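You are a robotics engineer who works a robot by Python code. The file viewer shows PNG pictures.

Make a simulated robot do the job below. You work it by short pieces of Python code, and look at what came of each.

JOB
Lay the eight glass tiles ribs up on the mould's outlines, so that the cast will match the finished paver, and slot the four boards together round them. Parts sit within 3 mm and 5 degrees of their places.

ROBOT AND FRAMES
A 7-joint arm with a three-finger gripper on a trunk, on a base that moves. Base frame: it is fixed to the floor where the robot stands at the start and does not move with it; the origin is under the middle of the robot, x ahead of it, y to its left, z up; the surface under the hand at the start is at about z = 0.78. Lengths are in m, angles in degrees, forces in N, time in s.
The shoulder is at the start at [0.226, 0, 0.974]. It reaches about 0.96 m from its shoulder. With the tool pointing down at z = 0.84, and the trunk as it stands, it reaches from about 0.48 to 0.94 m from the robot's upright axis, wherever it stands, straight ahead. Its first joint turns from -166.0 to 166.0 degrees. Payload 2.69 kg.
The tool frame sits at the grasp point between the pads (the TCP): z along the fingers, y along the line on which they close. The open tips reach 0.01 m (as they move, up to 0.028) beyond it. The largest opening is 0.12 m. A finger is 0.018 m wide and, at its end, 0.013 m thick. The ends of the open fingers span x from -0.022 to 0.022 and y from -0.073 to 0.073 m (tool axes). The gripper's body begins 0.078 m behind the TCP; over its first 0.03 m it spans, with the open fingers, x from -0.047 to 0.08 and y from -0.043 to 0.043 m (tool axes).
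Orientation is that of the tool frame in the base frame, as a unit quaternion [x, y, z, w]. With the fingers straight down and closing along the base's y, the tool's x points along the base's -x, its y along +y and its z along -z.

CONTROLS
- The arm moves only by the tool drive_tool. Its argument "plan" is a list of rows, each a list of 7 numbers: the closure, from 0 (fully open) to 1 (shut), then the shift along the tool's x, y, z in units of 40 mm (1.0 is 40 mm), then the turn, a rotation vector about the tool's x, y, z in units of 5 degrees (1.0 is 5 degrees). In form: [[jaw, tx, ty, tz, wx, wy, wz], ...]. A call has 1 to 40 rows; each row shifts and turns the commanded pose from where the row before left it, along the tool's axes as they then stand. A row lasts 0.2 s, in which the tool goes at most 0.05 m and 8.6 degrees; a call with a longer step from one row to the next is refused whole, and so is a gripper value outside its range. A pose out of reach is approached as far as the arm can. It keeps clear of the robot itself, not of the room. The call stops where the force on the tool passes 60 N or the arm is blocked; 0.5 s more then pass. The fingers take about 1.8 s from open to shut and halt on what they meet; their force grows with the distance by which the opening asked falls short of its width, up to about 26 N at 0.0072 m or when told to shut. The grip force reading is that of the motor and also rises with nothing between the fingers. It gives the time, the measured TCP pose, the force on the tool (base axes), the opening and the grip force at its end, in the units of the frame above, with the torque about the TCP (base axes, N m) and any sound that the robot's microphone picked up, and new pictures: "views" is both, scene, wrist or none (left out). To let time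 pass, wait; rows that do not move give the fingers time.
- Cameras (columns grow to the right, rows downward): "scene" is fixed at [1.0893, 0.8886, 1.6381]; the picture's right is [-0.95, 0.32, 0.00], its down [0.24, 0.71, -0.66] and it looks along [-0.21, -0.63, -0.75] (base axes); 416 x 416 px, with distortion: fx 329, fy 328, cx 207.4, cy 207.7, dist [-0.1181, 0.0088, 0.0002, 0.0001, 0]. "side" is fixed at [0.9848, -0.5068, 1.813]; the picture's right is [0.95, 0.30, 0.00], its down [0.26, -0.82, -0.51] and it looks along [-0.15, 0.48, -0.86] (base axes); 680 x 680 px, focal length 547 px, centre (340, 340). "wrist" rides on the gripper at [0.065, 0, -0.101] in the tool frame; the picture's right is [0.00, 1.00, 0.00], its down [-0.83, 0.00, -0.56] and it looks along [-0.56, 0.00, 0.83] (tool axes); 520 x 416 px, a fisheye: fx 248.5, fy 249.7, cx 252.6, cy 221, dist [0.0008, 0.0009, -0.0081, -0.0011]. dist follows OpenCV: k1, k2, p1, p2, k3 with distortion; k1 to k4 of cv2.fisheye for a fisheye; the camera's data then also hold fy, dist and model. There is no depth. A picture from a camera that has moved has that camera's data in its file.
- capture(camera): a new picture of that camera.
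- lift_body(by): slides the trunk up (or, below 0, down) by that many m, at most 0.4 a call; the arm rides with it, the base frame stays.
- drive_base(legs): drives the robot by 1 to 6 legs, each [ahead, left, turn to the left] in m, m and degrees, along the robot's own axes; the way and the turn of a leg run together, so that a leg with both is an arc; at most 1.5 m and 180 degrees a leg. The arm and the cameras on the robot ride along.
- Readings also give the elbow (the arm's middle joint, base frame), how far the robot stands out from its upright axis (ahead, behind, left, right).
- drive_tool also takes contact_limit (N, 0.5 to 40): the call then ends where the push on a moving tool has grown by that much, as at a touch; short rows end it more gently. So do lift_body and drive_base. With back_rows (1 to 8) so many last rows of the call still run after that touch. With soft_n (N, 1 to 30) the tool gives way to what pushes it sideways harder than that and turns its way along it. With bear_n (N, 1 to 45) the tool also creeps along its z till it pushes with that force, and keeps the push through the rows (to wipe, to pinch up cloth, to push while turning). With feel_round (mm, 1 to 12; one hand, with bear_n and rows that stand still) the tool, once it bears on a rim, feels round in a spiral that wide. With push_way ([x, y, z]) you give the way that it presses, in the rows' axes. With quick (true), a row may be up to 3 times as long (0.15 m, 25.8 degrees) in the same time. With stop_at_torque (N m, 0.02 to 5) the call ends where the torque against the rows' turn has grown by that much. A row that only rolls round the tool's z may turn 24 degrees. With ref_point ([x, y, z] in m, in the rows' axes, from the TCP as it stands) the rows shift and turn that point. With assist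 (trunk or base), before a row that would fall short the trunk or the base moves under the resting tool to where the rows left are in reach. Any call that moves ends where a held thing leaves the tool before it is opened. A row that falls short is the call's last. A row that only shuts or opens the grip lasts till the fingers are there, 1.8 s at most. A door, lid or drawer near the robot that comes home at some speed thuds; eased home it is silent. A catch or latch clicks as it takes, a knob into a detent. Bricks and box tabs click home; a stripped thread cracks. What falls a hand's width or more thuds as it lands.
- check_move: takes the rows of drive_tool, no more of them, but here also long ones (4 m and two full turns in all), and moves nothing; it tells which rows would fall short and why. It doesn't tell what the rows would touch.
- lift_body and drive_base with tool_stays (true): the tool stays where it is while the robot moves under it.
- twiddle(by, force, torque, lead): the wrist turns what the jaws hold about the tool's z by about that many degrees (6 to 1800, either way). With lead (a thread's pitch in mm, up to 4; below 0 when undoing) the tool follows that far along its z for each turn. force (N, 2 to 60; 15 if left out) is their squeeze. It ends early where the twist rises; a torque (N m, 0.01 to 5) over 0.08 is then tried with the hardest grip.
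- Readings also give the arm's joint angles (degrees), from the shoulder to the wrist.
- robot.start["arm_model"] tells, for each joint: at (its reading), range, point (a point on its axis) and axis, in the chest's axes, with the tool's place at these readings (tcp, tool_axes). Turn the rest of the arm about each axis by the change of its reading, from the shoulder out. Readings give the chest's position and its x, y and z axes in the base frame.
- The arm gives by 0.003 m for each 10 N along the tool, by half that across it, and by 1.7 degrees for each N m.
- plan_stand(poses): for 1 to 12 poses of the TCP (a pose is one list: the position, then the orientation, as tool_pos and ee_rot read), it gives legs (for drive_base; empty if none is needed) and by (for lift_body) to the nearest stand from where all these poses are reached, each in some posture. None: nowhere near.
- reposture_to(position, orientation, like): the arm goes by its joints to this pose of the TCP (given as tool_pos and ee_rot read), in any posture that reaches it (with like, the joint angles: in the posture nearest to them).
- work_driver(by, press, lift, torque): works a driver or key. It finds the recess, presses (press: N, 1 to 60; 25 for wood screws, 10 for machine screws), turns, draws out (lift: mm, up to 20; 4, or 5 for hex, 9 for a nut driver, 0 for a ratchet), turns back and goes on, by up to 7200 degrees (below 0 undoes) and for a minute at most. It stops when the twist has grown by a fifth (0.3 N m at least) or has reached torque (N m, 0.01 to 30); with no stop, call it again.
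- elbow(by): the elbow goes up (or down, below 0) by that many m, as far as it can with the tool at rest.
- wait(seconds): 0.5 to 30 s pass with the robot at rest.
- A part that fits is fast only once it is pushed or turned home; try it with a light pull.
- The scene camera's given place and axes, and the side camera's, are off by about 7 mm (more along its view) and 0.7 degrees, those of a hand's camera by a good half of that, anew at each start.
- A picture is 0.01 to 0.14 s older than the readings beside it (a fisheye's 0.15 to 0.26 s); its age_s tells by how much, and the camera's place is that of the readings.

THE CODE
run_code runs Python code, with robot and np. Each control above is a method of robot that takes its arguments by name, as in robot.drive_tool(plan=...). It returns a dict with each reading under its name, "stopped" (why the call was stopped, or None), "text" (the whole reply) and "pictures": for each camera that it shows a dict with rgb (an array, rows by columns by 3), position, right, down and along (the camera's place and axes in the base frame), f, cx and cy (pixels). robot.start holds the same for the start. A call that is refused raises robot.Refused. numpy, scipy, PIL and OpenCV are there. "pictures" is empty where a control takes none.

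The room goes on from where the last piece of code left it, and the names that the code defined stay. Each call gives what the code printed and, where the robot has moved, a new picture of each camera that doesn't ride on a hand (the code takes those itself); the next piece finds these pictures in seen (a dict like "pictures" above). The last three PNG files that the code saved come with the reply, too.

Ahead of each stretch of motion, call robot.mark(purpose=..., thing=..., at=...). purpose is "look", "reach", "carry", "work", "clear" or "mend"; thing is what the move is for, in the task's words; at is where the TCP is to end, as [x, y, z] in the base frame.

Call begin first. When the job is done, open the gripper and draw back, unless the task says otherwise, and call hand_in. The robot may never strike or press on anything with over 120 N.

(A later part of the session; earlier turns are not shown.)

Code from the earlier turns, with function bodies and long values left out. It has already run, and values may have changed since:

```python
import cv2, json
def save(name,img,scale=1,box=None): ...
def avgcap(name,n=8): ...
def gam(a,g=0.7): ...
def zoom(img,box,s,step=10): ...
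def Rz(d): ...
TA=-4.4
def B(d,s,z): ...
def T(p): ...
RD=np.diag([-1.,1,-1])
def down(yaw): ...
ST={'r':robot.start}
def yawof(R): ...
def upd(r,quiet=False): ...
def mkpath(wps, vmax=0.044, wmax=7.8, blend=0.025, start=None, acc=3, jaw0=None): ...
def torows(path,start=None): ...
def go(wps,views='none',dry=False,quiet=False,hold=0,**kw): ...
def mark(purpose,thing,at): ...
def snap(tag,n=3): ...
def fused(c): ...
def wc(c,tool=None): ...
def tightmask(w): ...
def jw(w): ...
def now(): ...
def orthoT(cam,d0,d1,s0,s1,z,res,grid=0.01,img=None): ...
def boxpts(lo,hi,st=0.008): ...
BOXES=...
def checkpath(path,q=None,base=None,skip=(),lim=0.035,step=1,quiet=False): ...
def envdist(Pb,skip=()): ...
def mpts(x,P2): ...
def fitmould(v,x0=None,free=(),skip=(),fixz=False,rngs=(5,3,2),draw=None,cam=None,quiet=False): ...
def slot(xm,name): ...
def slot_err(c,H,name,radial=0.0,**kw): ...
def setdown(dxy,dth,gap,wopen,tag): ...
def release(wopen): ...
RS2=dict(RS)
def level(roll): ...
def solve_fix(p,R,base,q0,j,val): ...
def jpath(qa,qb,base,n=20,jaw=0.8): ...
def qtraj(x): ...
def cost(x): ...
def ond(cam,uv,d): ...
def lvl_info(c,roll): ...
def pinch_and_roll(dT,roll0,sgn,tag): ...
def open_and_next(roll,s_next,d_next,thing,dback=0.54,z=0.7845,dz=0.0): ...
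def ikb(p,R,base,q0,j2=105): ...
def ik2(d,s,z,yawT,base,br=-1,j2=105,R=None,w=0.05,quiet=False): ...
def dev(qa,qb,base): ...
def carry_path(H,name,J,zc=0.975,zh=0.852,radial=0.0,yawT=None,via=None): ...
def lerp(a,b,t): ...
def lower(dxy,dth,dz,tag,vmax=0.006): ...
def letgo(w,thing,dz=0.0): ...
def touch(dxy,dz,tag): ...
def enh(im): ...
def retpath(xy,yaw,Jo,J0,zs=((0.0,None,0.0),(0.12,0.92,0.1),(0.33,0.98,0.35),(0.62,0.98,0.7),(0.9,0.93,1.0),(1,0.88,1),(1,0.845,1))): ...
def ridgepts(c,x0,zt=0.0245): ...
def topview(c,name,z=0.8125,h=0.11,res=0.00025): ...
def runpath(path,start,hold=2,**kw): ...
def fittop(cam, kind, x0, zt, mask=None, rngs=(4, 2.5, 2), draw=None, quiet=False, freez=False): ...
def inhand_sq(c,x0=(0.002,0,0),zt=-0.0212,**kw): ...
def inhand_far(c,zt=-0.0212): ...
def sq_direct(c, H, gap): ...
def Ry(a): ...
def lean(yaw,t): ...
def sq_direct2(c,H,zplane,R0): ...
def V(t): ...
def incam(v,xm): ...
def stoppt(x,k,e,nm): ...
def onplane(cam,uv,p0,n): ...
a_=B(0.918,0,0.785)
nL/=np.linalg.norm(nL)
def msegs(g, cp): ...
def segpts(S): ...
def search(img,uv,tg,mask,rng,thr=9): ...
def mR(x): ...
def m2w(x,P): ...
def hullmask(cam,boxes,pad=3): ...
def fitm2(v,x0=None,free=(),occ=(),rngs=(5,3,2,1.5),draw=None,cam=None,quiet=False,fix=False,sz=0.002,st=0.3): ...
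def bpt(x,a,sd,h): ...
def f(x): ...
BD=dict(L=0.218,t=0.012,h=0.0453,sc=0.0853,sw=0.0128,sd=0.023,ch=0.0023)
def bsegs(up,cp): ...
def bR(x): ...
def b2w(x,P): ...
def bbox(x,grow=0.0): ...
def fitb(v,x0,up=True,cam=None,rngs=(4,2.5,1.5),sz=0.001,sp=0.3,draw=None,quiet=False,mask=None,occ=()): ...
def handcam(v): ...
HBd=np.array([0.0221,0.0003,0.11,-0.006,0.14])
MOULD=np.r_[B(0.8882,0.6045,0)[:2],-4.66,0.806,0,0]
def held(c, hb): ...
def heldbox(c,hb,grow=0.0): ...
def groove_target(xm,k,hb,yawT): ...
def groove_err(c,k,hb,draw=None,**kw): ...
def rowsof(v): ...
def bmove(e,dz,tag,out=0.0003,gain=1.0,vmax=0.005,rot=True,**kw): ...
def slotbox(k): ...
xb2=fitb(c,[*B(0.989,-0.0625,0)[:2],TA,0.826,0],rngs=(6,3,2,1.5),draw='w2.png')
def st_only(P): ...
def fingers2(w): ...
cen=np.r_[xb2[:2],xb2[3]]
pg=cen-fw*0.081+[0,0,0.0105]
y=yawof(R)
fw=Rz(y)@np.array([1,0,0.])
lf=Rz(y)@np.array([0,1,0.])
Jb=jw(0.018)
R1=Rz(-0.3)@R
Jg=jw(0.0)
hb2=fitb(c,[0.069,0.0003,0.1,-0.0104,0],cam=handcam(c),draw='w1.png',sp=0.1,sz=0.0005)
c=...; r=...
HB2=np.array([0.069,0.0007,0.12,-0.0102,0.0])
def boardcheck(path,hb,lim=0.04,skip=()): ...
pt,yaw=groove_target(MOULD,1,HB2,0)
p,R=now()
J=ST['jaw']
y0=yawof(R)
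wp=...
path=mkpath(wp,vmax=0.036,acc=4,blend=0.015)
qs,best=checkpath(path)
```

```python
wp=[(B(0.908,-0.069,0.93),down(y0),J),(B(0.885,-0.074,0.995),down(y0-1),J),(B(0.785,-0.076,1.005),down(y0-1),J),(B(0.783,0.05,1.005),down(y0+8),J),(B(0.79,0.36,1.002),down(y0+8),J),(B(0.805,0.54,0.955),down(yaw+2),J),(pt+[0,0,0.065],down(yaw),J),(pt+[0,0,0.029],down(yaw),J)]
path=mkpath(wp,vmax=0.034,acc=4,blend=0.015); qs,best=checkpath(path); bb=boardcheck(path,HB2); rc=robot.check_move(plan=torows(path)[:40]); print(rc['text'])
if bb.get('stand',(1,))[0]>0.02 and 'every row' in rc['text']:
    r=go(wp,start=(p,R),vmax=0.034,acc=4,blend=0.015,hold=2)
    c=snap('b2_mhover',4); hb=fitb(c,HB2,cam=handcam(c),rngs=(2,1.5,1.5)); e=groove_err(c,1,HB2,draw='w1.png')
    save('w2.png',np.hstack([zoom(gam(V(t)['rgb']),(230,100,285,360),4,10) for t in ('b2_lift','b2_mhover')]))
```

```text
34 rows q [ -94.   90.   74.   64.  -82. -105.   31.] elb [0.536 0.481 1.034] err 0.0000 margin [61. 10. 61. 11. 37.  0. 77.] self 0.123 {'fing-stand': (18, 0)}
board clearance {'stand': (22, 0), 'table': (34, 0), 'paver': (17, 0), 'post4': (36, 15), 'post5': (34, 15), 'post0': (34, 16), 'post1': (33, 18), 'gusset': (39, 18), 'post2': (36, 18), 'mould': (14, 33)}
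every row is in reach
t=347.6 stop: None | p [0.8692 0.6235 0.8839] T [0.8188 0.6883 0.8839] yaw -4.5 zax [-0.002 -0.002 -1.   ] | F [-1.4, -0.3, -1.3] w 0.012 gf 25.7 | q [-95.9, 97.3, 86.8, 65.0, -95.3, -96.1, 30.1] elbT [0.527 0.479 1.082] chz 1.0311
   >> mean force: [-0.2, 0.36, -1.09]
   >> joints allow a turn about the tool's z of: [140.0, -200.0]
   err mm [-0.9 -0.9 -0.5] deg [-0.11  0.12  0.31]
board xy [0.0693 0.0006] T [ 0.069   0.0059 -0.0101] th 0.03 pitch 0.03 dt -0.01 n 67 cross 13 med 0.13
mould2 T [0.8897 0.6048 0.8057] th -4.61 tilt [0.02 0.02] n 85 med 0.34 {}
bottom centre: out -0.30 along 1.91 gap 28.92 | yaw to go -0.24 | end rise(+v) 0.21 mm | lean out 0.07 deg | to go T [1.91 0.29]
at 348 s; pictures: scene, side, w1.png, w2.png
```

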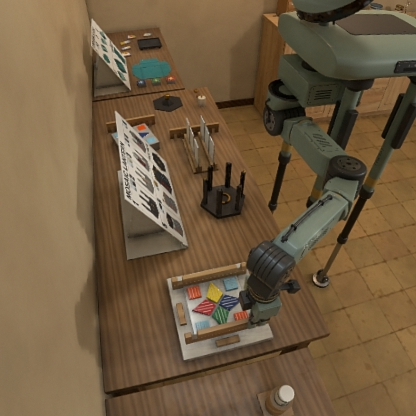

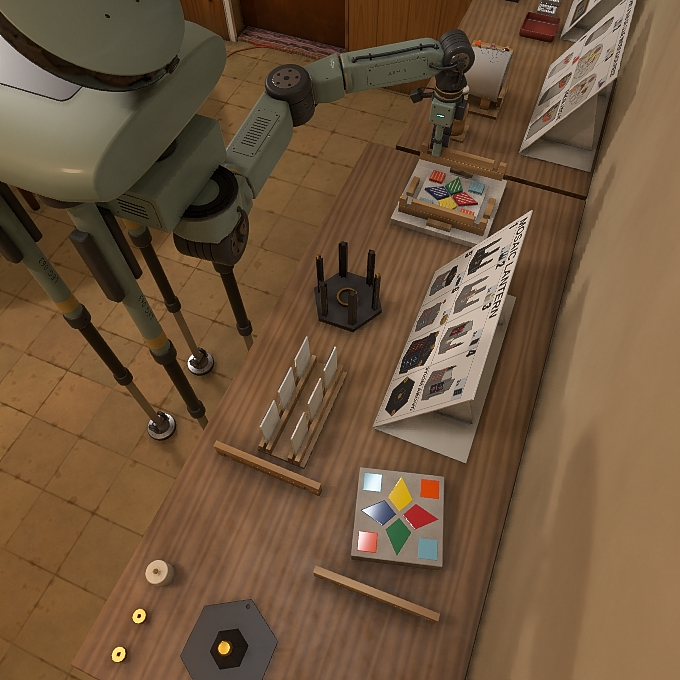

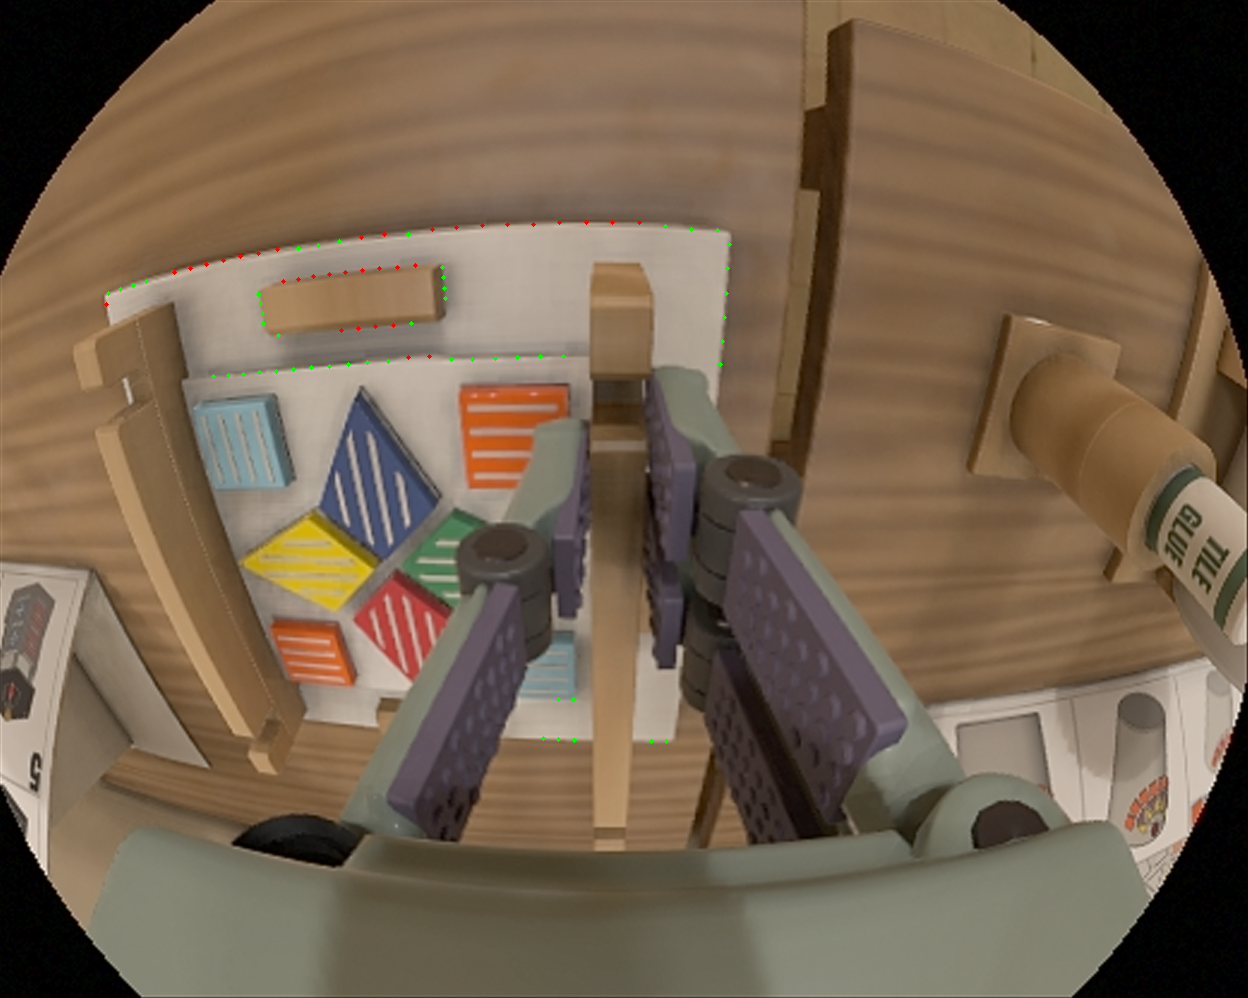

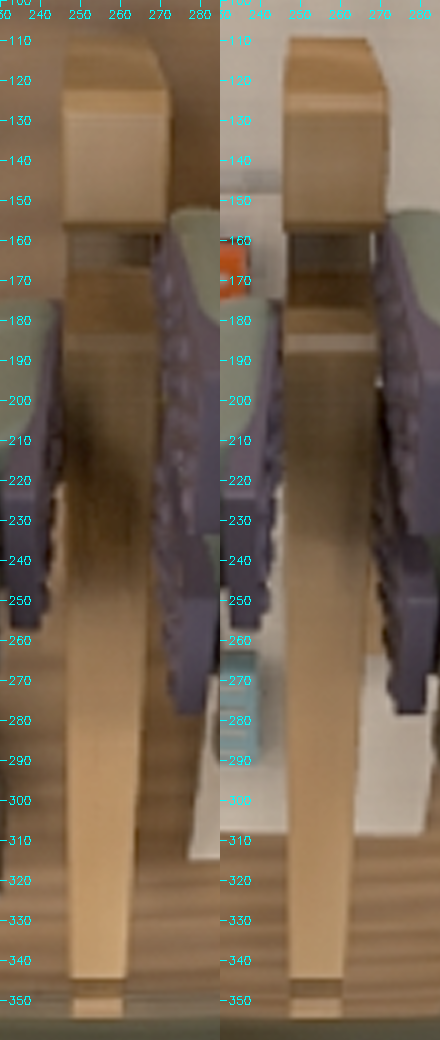

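```python
def msegs(g,cp):
    S=[]
    for k in range(4):
        u=np.array([np.cos(k*np.pi/2),np.sin(k*np.pi/2),0]); v=np.array([-u[1],u[0],0]); Z=np.array([0,0,1.]); cu,cv=cp@u,cp@v
        side=(cu-g['hb'])/cp[2]*0.02*250/0.17   # px of the plate's side face
        if not 0.5<side<4.5: S.append((u*g['hb']-v*(g['hb']-.004)+Z*g['zb'],u*g['hb']+v*(g['hb']-.004)+Z*g['zb'],46,'base%d'%k))
        S.append((u*g['hp']-v*(g['hp']-.003),u*g['hp']+v*(g['hp']-.003),26,'pad%d'%k))
        z=g['zb'] if cu>g['r1'] else g['zt']; S.append((u*g['r1']-v*(g['hl']-.003)+Z*z,u*g['r1']+v*(g['hl']-.003)+Z*z,10,'so%d'%k))
        z=g['zb'] if cu<g['r0'] else g['zt']-g['ch']; S.append((u*g['r0']-v*(g['hl']-.003)+Z*z,u*g['r0']+v*(g['hl']-.003)+Z*z,10,'si%d'%k))
        for e in (-1,1):
            z=g['zb'] if cv*e>g['hl'] else g['zt']; S.append((u*(g['r0']+.005)+v*e*g['hl']+Z*z,u*(g['r1']-.002)+v*e*g['hl']+Z*z,5,'se%d'%k))
    return S
# a close mask of the hand when it holds a board
def closemask():
    m=np.zeros((416,520),np.uint8); cv2.circle(m,(259,208),262,1,-1); m[350:]=0
    for P in ([(244,173),(222,174),(213,214),(198,221),(189,236),(190,250),(141,343),(60,343),(60,416),(196,416),(196,350),(218,278),(232,272),(233,258),(243,258)],[(268,151),(295,153),(308,187),(326,192),(335,205),(333,221),(403,321),(440,322),(470,345),(470,416),(312,416),(312,350),(292,298),(283,292),(283,280),(270,280)]):
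        cv2.fillPoly(m,[np.array(P,np.int32)],0)
    return cv2.erode(m,np.ones((3,3),np.uint8))>0
CM=closemask(); _tm=globals().get('_tm',tightmask)
def tightmask(w): return CM if 0.0105<w<0.0135 else _tm(w)
e=groove_err(c,1,HB2,draw='w1.png'); hb=fitb(c,HB2,cam=handcam(c),rngs=(2,1.5,1.5),sp=0.1,sz=0.0004,draw='w2.png')
for t in ('b1_in','b1_in2','b1_set'): groove_err(V(t),3,HBd) if False else None
```

```text
mould2 T [0.8902 0.6045 0.8051] th -4.67 tilt [0.19 0.05] n 98 med 0.16 {}
bottom centre: out 0.01 along 2.43 gap 29.29 | yaw to go -0.29 | end rise(+v) 0.16 mm | lean out 0.24 deg | to go T [ 2.43 -0.02]
board xy [0.0693 0.0006] T [ 0.0691  0.0059 -0.0102] th 0.03 pitch 0.01 dt -0.01 n 77 cross 19 med 0.11
at 348 s; pictures: w1.png, w2.png
```

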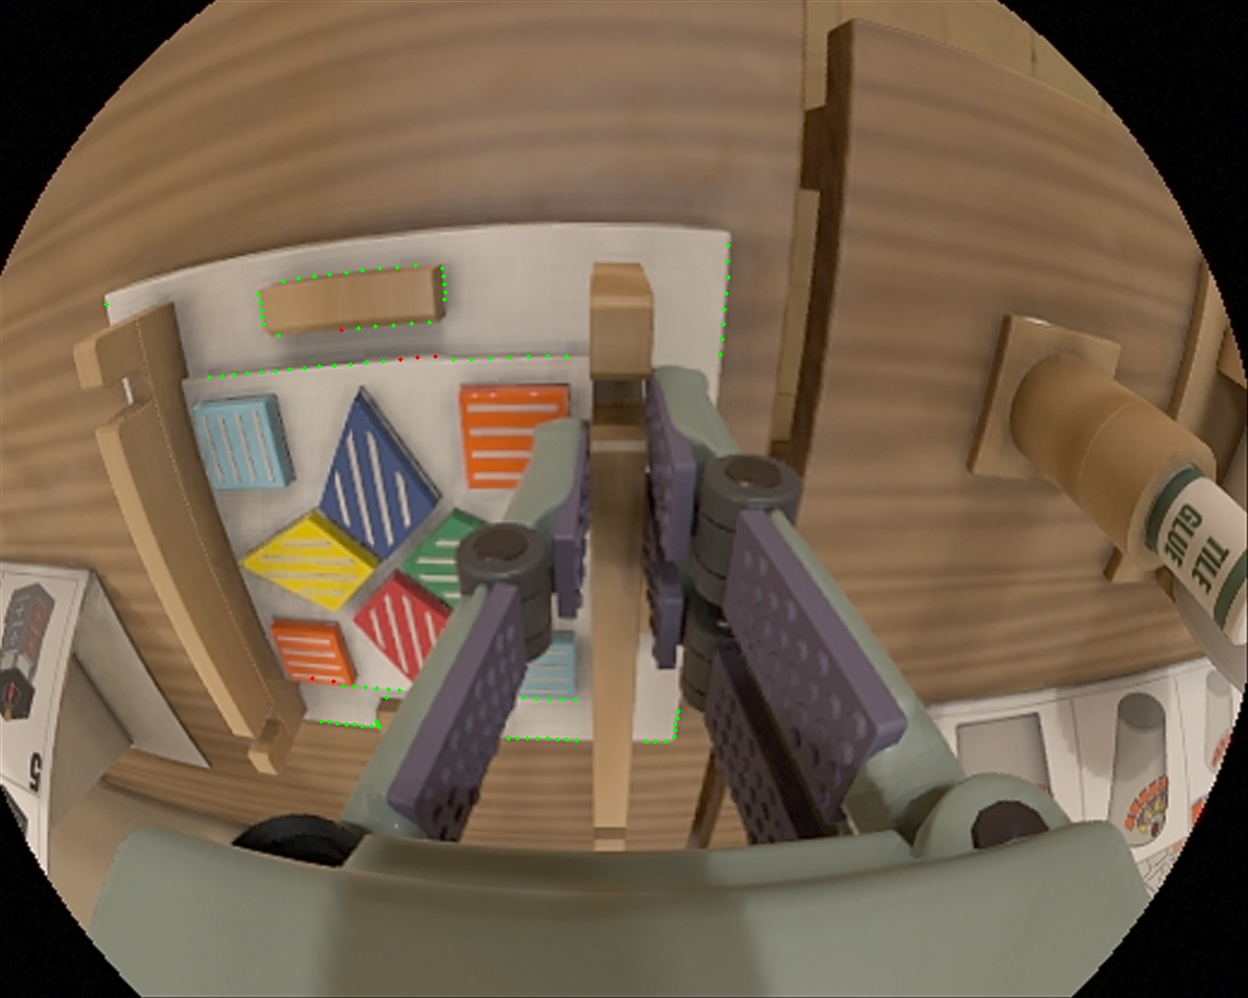

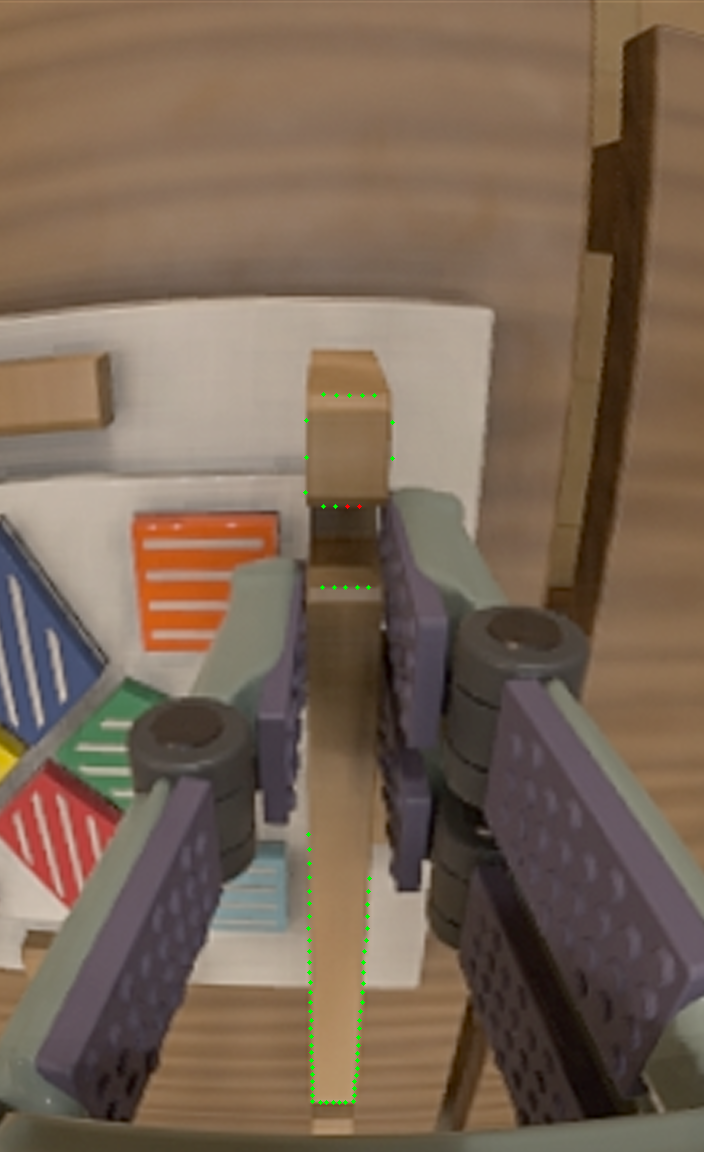

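```python
HB2=np.array([0.0693,0.0006,0.05,-0.0102,0.0]); e=groove_err(c,1,HB2,quiet=True)
e['dth']*=0.8
c=bmove(e,e['gap']-0.0115,'b2_low',out=0.0005,gain=0.9); e=groove_err(c,1,HB2); hb=fitb(c,HB2,cam=handcam(c),rngs=(2,1.5,1.5),sp=0.1,sz=0.0004)
```

```text
bottom centre: out -0.09 along 2.13 gap 29.29 | yaw to go -0.22 | end rise(+v) 0.16 mm | lean out 0.24 deg | to go T [2.13 0.08]
t=349.1 stop: None | p [0.8728 0.6259 0.8676] T [0.8222 0.691  0.8676] yaw -4.9 zax [-0.004 -0.002 -1.   ] | F [0.0, -0.5, -0.1] w 0.012 gf 26.3 | q [-95.5, 95.8, 87.3, 64.8, -94.1, -95.1, 30.5] elbT [0.527 0.481 1.069] chz 1.0311
   >> mean force: [0.07, 0.69, -0.75]
   >> joints allow a turn about the tool's z of: [140.0, -200.0]
   err mm [1.1 1.2 1.2] deg [-0.07  0.1  -0.26]
mould2 T [0.8903 0.6043 0.8062] th -4.71 tilt [0.15 0.05] n 102 med 0.18 {}
bottom centre: out 0.62 along -0.07 gap 11.37 | yaw to go 0.19 | end rise(+v) 0.31 mm | lean out 0.26 deg | to go T [-0.07 -0.62]
board xy [0.0694 0.0006] T [ 0.0691  0.0059 -0.0102] th 0.03 pitch 0.01 dt 0.12 n 77 cross 19 med 0.14
at 349 s; pictures: scene, side
```

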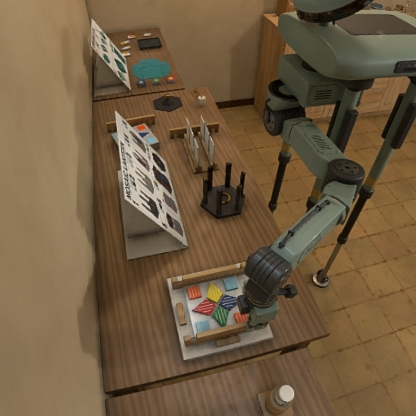

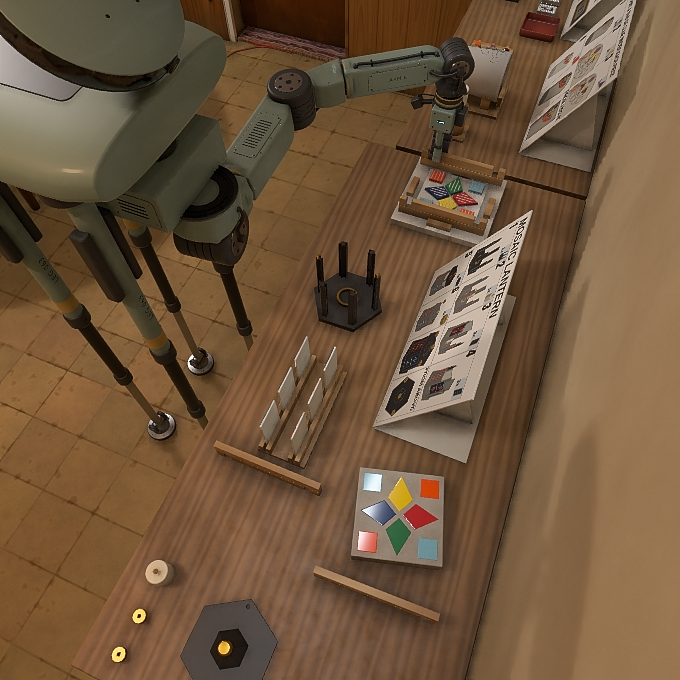

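```python
c=bmove(e,e['gap']-0.0006,'b2_in',out=0.0005,vmax=0.0014,rot=False,contact_limit=4); e=groove_err(c,1,HB2); hb=fitb(c,HB2,cam=handcam(c),rngs=(2,1.5,1.5),sp=0.5,sz=0.0004); print(ST['r']['ft_torque'])
```

```text
t=351.5 stop: None | p [0.8722 0.6253 0.8564] T [0.8217 0.6904 0.8564] yaw -4.9 zax [-0.002 -0.002 -1.   ] | F [0.7, 0.1, -1.2] w 0.012 gf 26.1 | q [-95.7, 94.8, 87.5, 65.3, -93.4, -94.5, 30.4] elbT [0.527 0.483 1.064] chz 1.0311
   >> mean force: [-0.14, -0.32, -0.45]
   >> joints allow a turn about the tool's z of: [140.0, -200.0]
   err mm [ 0.1  0.4 -0.3] deg [-0.02 -0.11  0.03]
mould2 T [0.8912 0.6043 0.8055] th -4.69 tilt [ 0.27 -0.  ] n 102 med 0.20 {}
bottom centre: out 0.68 along 0.92 gap 1.23 | yaw to go 0.23 | end rise(+v) 0.21 mm | lean out 0.38 deg | to go T [ 0.92 -0.68]
board xy [0.0693 0.0005] T [ 0.0691  0.0059 -0.0102] th 0.03 pitch 0.09 dt 0.10 n 77 cross 19 med 0.16
[-0.02, 0.0, 0.02]
at 352 s; pictures: scene, side
```

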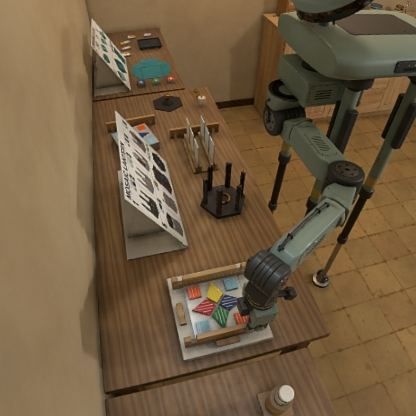

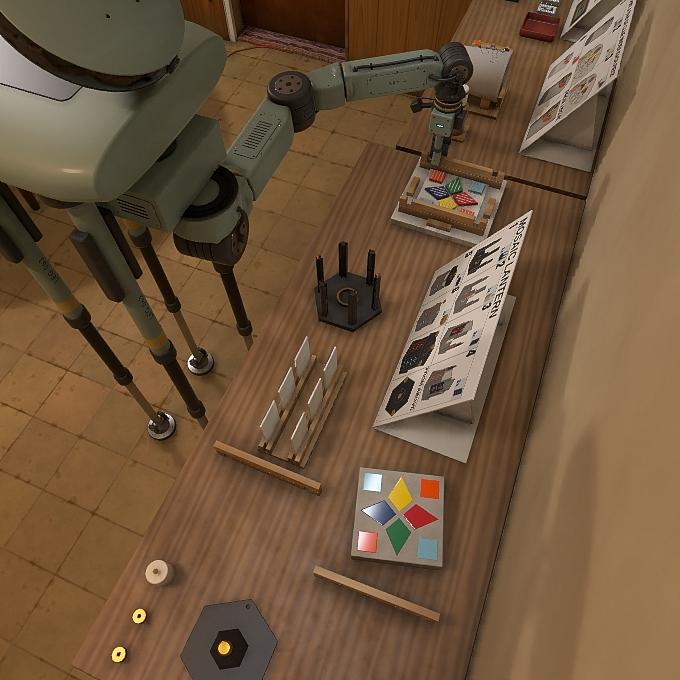

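```python
dv=-e['v']*0.0007-e['u']*0.0003
c=touch(dv[:2],0.0010,'b2_set'); e=groove_err(c,1,HB2); print(ST['r']['ft_torque']); save('w1.png',zoom(gam(c['rgb']),(170,70,330,230),6))
```

```text
t=352.2 stop: None | p [0.8722 0.6253 0.8562] T [0.8217 0.6904 0.8562] yaw -5.0 zax [-0.002 -0.004 -1.   ] | F [-0.7, -0.4, 0.7] w 0.012 gf 25.6 | q [-95.8, 94.8, 87.4, 65.3, -93.3, -94.4, 30.3] elbT [0.526 0.481 1.065] chz 1.0311
   >> mean force: [-0.03, 0.36, 1.66]
   >> joints allow a turn about the tool's z of: [140.0, -200.0]
   err mm [-0.5  0.4  0.6] deg [-0.12  0.01 -0.08]
mould2 T [0.89   0.6044 0.8058] th -4.75 tilt [0.13 0.1 ] n 97 med 0.17 {}
bottom centre: out 0.47 along -0.24 gap 0.94 | yaw to go 0.23 | end rise(+v) -0.07 mm | lean out 0.28 deg | to go T [-0.24 -0.47]
[0.0, -0.08, 0.0]
at 352 s; pictures: scene, side, w1.png
```

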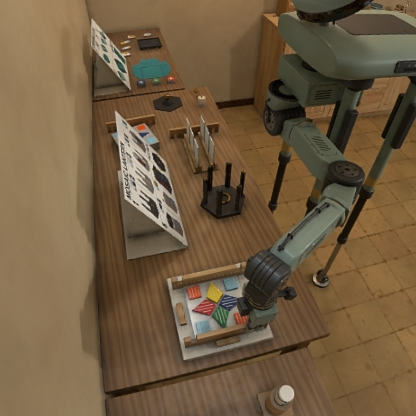

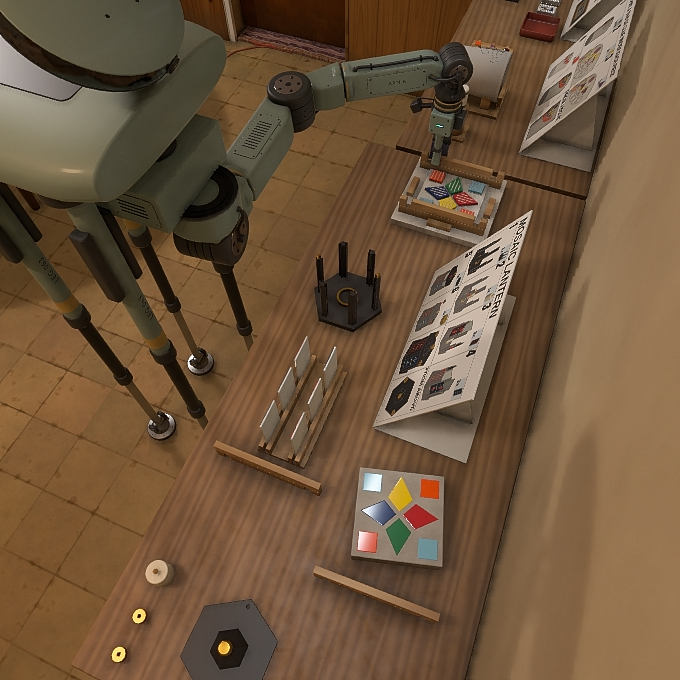

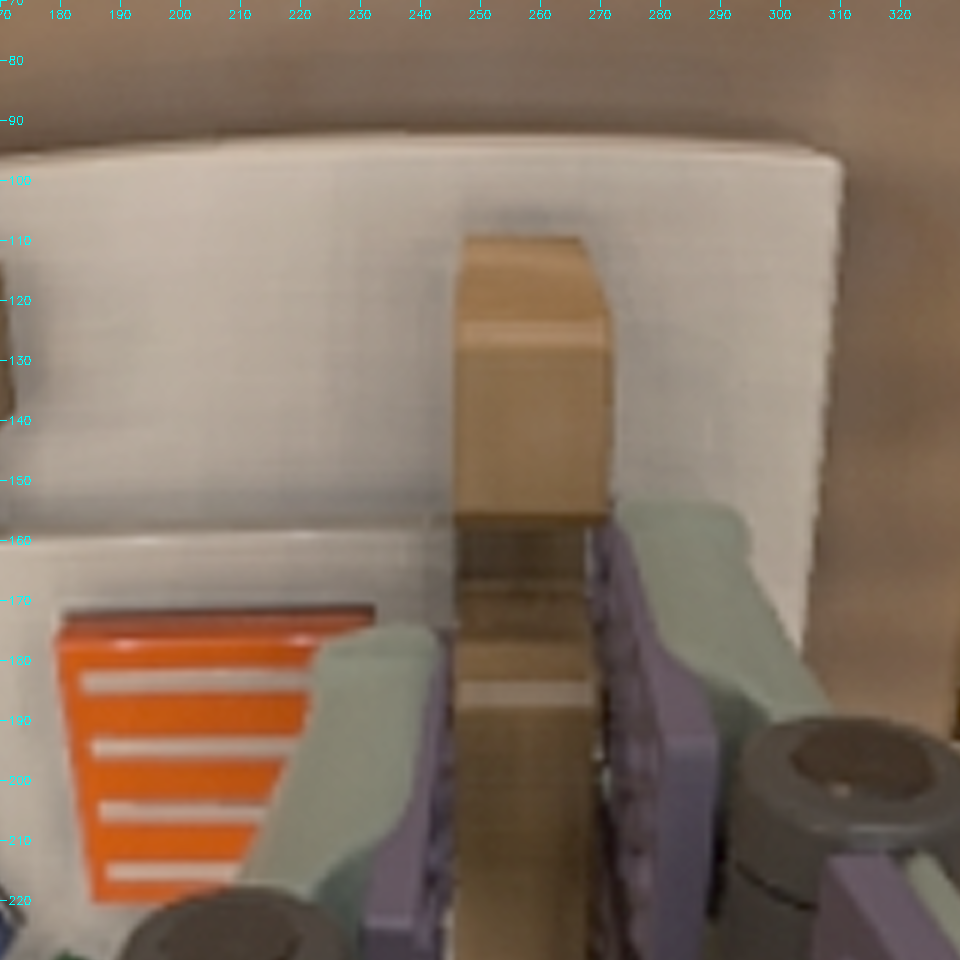

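```python
r=letgo(0.026,'second slots-up board'); print(r['gripper_width'],r.get('mean force'))
c=snap('b2_released',4); hb=fitb(c,HB2,cam=handcam(c),rngs=(2,1.5,1.5),sz=0.0005,sp=0.1); e=groove_err(c,1,hb)
PLACED=[slotbox(3),slotbox(1)]; BOXES['pb2']=([0.779,0.683,0.8],[0.998,0.696,0.846])
S3,_=avgcap('side',6); RS2['rgb']=gam(S3['rgb']); save('w1.png',orthoT(RS2,0.63,1.16,-0.37,-0.12,0.8255,0.0005,0.02))
```

```text
0.0264 [0.19, 0.09, 0.71]
board xy [0.0698 0.0001] T [ 0.0696  0.0054 -0.0101] th -0.10 pitch 0.01 dt -0.01 n 97 cross 14 med 0.27
mould2 T [0.8904 0.6053 0.8059] th -4.71 tilt [0.1 0. ] n 90 med 0.18 {}
bottom centre: out -0.06 along -0.53 gap -0.08 | yaw to go 0.38 | end rise(+v) 0.09 mm | lean out 0.20 deg | to go T [-0.53  0.07]
at 353 s; pictures: scene, side, w1.png
```

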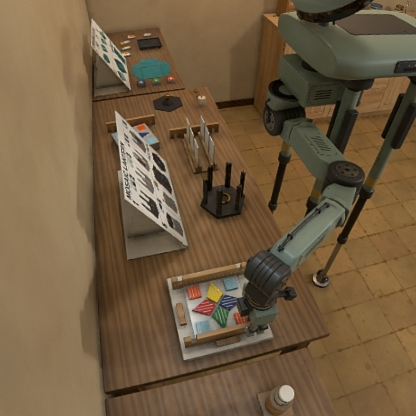

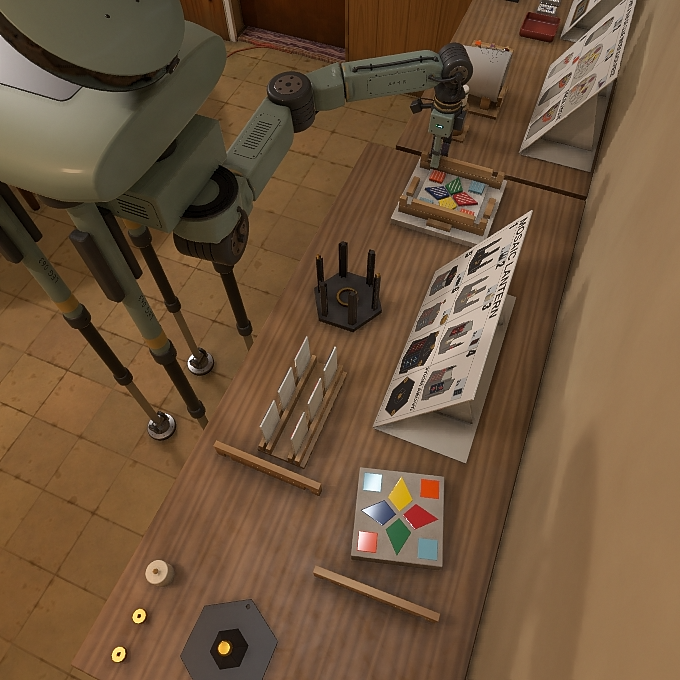

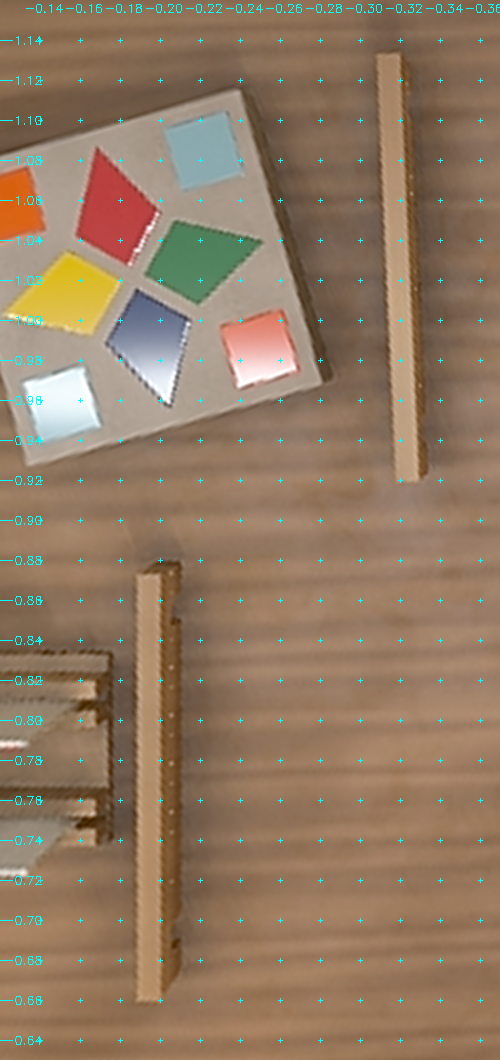

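```python
BOXES['b4']=([0.917,-0.331,0.78],[1.136,-0.308,0.826]); BOXES['b3']=([0.658,-0.201,0.78],[0.876,-0.187,0.826])
p,R=now(); J0=ST['jaw']; Jb=jw(0.028); y4=2.4+TA
wp=[(p+[0,0,0.045],R,J0),(B(0.83,0.52,0.935),down(TA),Jb),(B(0.85,0.30,0.975),down(TA),Jb),(B(0.88,0.02,0.975),down(TA),Jb),(B(0.945,-0.18,0.94),down(y4),Jb),(B(1.003,-0.315,0.90),down(y4),Jb),(B(1.005,-0.320,0.872),down(y4),Jb)]
path=mkpath(wp,vmax=0.047,acc=4,blend=0.012); qs,best=checkpath(path); print([T(x[0]).round(3).tolist() for x in path[:4]]); rc=robot.check_move(plan=torows(path)[:40]); print(rc['text'])
if min([v[0] for k,v in best.items() if k[1] not in ('b4','pb2','mould','paver')]+[1])>0.025 and 'every row' in rc['text']:
    mark('reach','first slots-down board',B(1.005,-0.32,0.831))
    r=go(wp,start=(p,R),vmax=0.047,acc=4,blend=0.012,hold=2)
    c=snap('b4_hover',6); save('w1.png',zoom(gam(c['rgb']),(0,0,520,416),2.4,20))
    xb4=fitb(c,[*B(1.027,-0.319,0)[:2],y4,0.8255,0],up=False,rngs=(6,3,2,1.5),draw='w2.png',sp=0.1)
```

```text
27 rows q [  13.  108.  108.   61. -114.  -84.  -73.] elb [0.854 0.008 1.131] err 0.0000 margin [60.  0. 39. 20. 39. 16. 93.] self 0.080 {'fing-mould': (24, 0), 'fing-pb2': (5, 0), 'fing-post0': (34, 12), 'fing-b4': (18, 26), 'fing-paver': (30, 26)}
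[[0.822, 0.691, 0.867], [0.822, 0.69, 0.889], [0.823, 0.667, 0.905], [0.825, 0.621, 0.915]]
every row is in reach
t=359.3 stop: None | p [ 0.9758 -0.3974  0.8709] T [ 1.0034 -0.3214  0.8709] yaw -2.2 zax [-0.002 -0.002 -1.   ] | F [1.1, 0.2, -0.6] w 0.0274 gf 0.0 | q [11.7, 101.0, 95.3, 61.0, -102.4, -90.7, -74.9] elbT [0.863 0.013 1.093] chz 1.0282
   >> mean force: [-0.06, -0.13, -0.27]
   >> joints allow a turn about the tool's z of: [240.0, -100.0]
   err mm [-1.7 -1.2 -1.1] deg [-0.11  0.12 -0.18]
board xy [ 0.9989 -0.3992] T [ 1.0265 -0.3214  0.8257] th -2.10 pitch -0.00 dt -0.14 n 106 cross 10 med 0.14
at 359 s; pictures: scene, side, w1.png, w2.png
```

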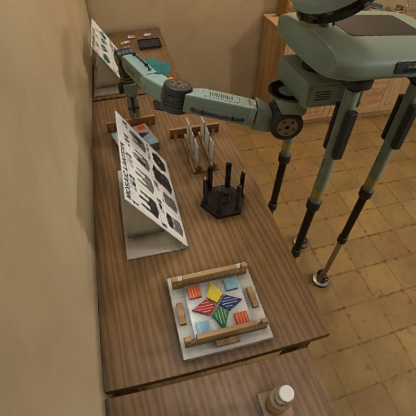

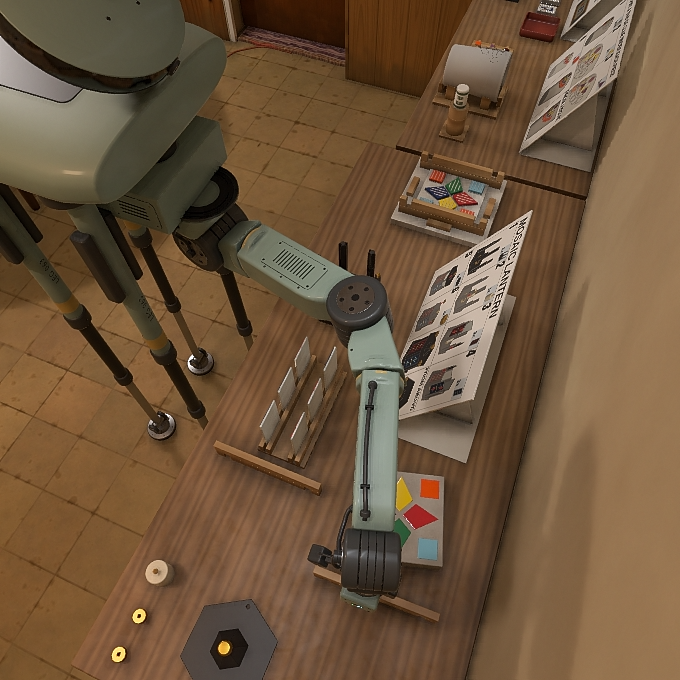

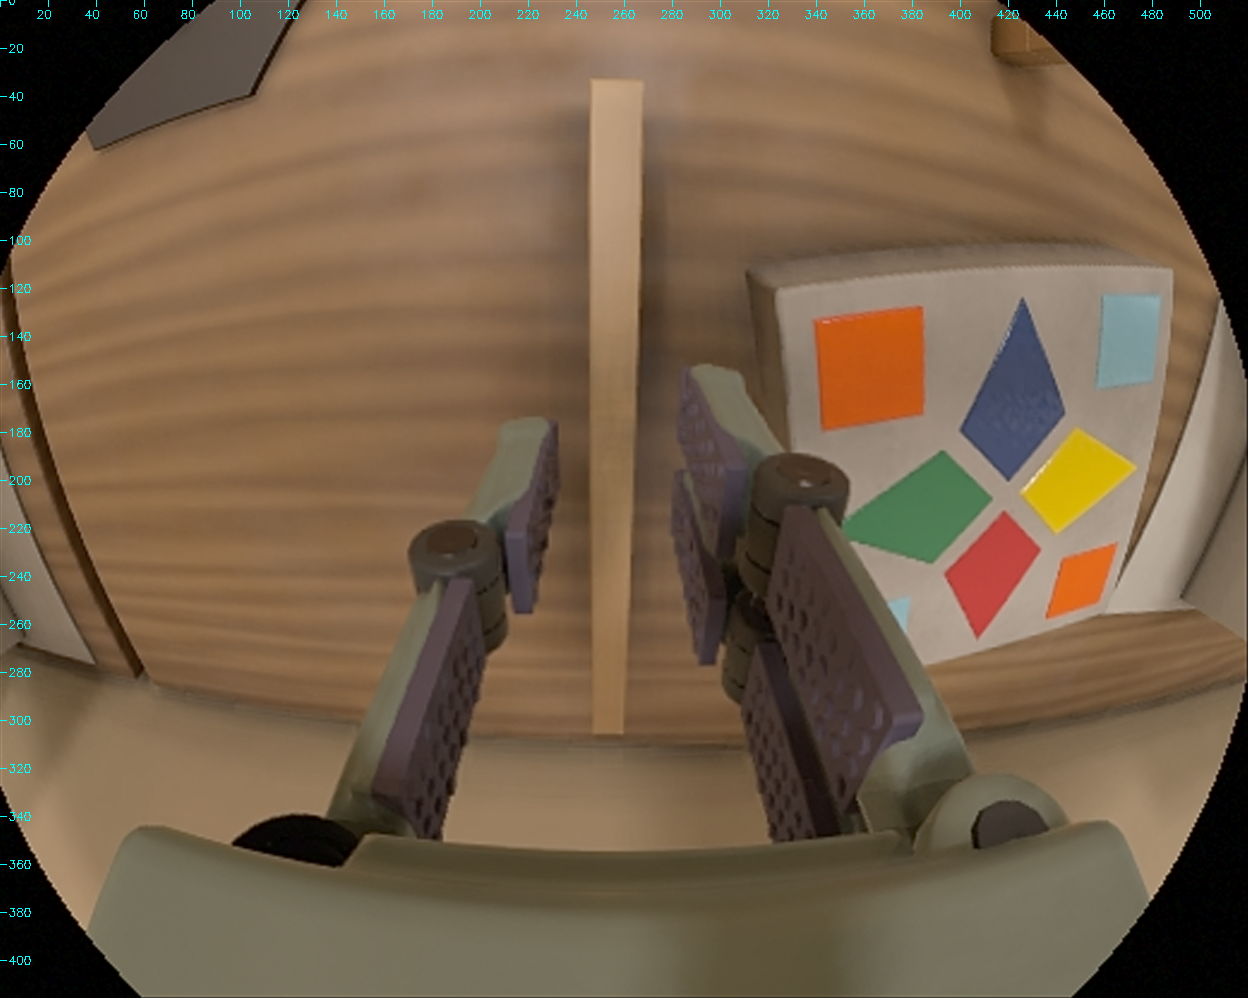

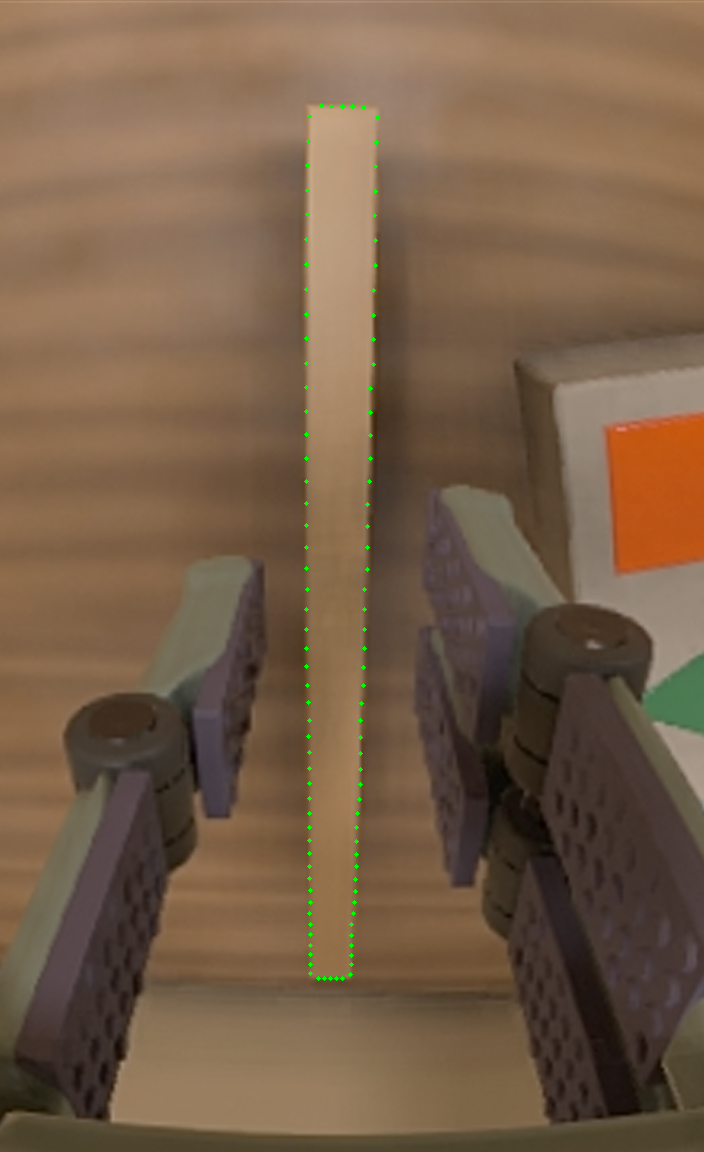

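```python
import inspect
print(BOXES)
print(PLACED)
print(BD)
print(now())
```

```text
{'panes': ([0.74, -0.153, 0.78], [0.812, 0.053, 0.902]), 'b3': ([0.658, -0.201, 0.78], [0.876, -0.187, 0.826]), 'b4': ([0.917, -0.331, 0.78], [1.136, -0.308, 0.826]), 'candle': ([0.655, -0.455, 0.78], [0.7, -0.41, 0.835]), 'lid': ([0.75, -0.56, 0.78], [0.91, -0.4, 0.84]), 'bottle': ([0.8, 0.8, 0.78], [0.92, 0.92, 0.97]), 'stand2': ([1.02, 0.88, 0.78], [1.22, 1.4, 1.08]), 'table': ([0.606, -0.6, 0.752], [1.205, 0.75, 0.78]), 'mould': ([0.77, 0.486, 0.78], [1.007, 0.723, 0.815]), 'post0': ([0.814, 0.216, 0.78], [0.832, 0.234, 0.914]), 'post1': ([0.781, 0.27299999999999996, 0.78], [0.799, 0.291, 0.914]), 'post2': ([0.716, 0.272, 0.78], [0.734, 0.29000000000000004, 0.914]), 'post3': ([0.6819999999999999, 0.216, 0.78], [0.7, 0.234, 0.914]), 'post4': ([0.716, 0.158, 0.78], [0.734, 0.17600000000000002, 0.914]), 'post5': ([0.782, 0.158, 0.78], [0.8, 0.17600000000000002, 0.914]), 'lbase': ([0.675, 0.152, 0.78], [0.84, 0.3, 0.797]), 'rack': ([0.724, -0.16, 0.78], [0.83, 0.066, 0.805]), 'pb1': ([0.779, 0.513, 0.8], [0.998, 0.526, 0.846]), 'pb2': ([0.779, 0.683, 0.8], [0.998, 0.696, 0.846])}
[array([[-0.11  , -0.0921,  0.0392],
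       [-0.11  , -0.0781,  0.0392],
       [-0.11  , -0.0781, -0.0061],
       [-0.11  , -0.0921, -0.0061],
       [ 0.11  , -0.0921,  0.0392],
       [ 0.11  , -0.0781,  0.0392],
       [ 0.11  , -0.0781, -0.0061],
       [ 0.11  , -0.0921, -0.0061]]), array([[ 0.11  ,  0.0921,  0.0392],
       [ 0.11  ,  0.0781,  0.0392],
       [ 0.11  ,  0.0781, -0.0061],
       [ 0.11  ,  0.0921, -0.0061],
       [-0.11  ,  0.0921,  0.0392],
       [-0.11  ,  0.0781,  0.0392],
       [-0.11  ,  0.0781, -0.0061],
       [-0.11  ,  0.0921, -0.0061]])]
{'L': 0.218, 't': 0.012, 'h': 0.0453, 'sc': 0.0853, 'sw': 0.0128, 'sd': 0.023, 'ch': 0.0023}
(array([ 0.9766, -0.3978,  0.8712]), array([[-0.9993,  0.0381, -0.0023],
       [ 0.0381,  0.9993, -0.0021],
       [ 0.0023, -0.0022, -1.    ]]))
at 359 s; pictures: none, as the robot has not moved
```

```python
c=V('b4_hover')
save('hover.png',zoom(gam(c['rgb']),(0,0,520,416),2,0))
xb4=fitb(c,xb4,up=False,draw='b4fit.png')
print(ST['r']['text'])
```

```text
board xy [ 0.9989 -0.3992] T [ 1.0265 -0.3214  0.8257] th -2.10 pitch -0.01 dt -0.14 n 106 cross 10 med 0.13
clock: 359.3
tool_pos: [0.9758, -0.3974, 0.8709]
ee_rot: [0.019, 1.0, -0.001, -0.001]
contact_force: [1.1, 0.2, -0.6]
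mean force: [-0.06, -0.13, -0.27]
ft_torque: [0.01, -0.02, 0.03]
gripper_width: 0.0274
finger_force: 0.0
joint angles: [11.7, 101.0, 95.3, 61.0, -102.4, -90.7, -74.9]
elbow: [0.8617, -0.0537, 1.0929]
joints allow a turn about the tool's z of: [240.0, -100.0]
trunk travel left (down, up): [-0.607, 0.006]
robot x, y, heading: [0.3068, 0.0975, -4.7]
stands out: [0.755, 0.306, 0.306, 0.484]
chest position: [0.434, 0.0886, 1.0282]
chest axes: [[0.9965, -0.0839, 0.0], [0.0839, 0.9965, 0.0], [0.0, 0.0, 1.0]]
at 359 s; pictures: hover.png, b4fit.png
```

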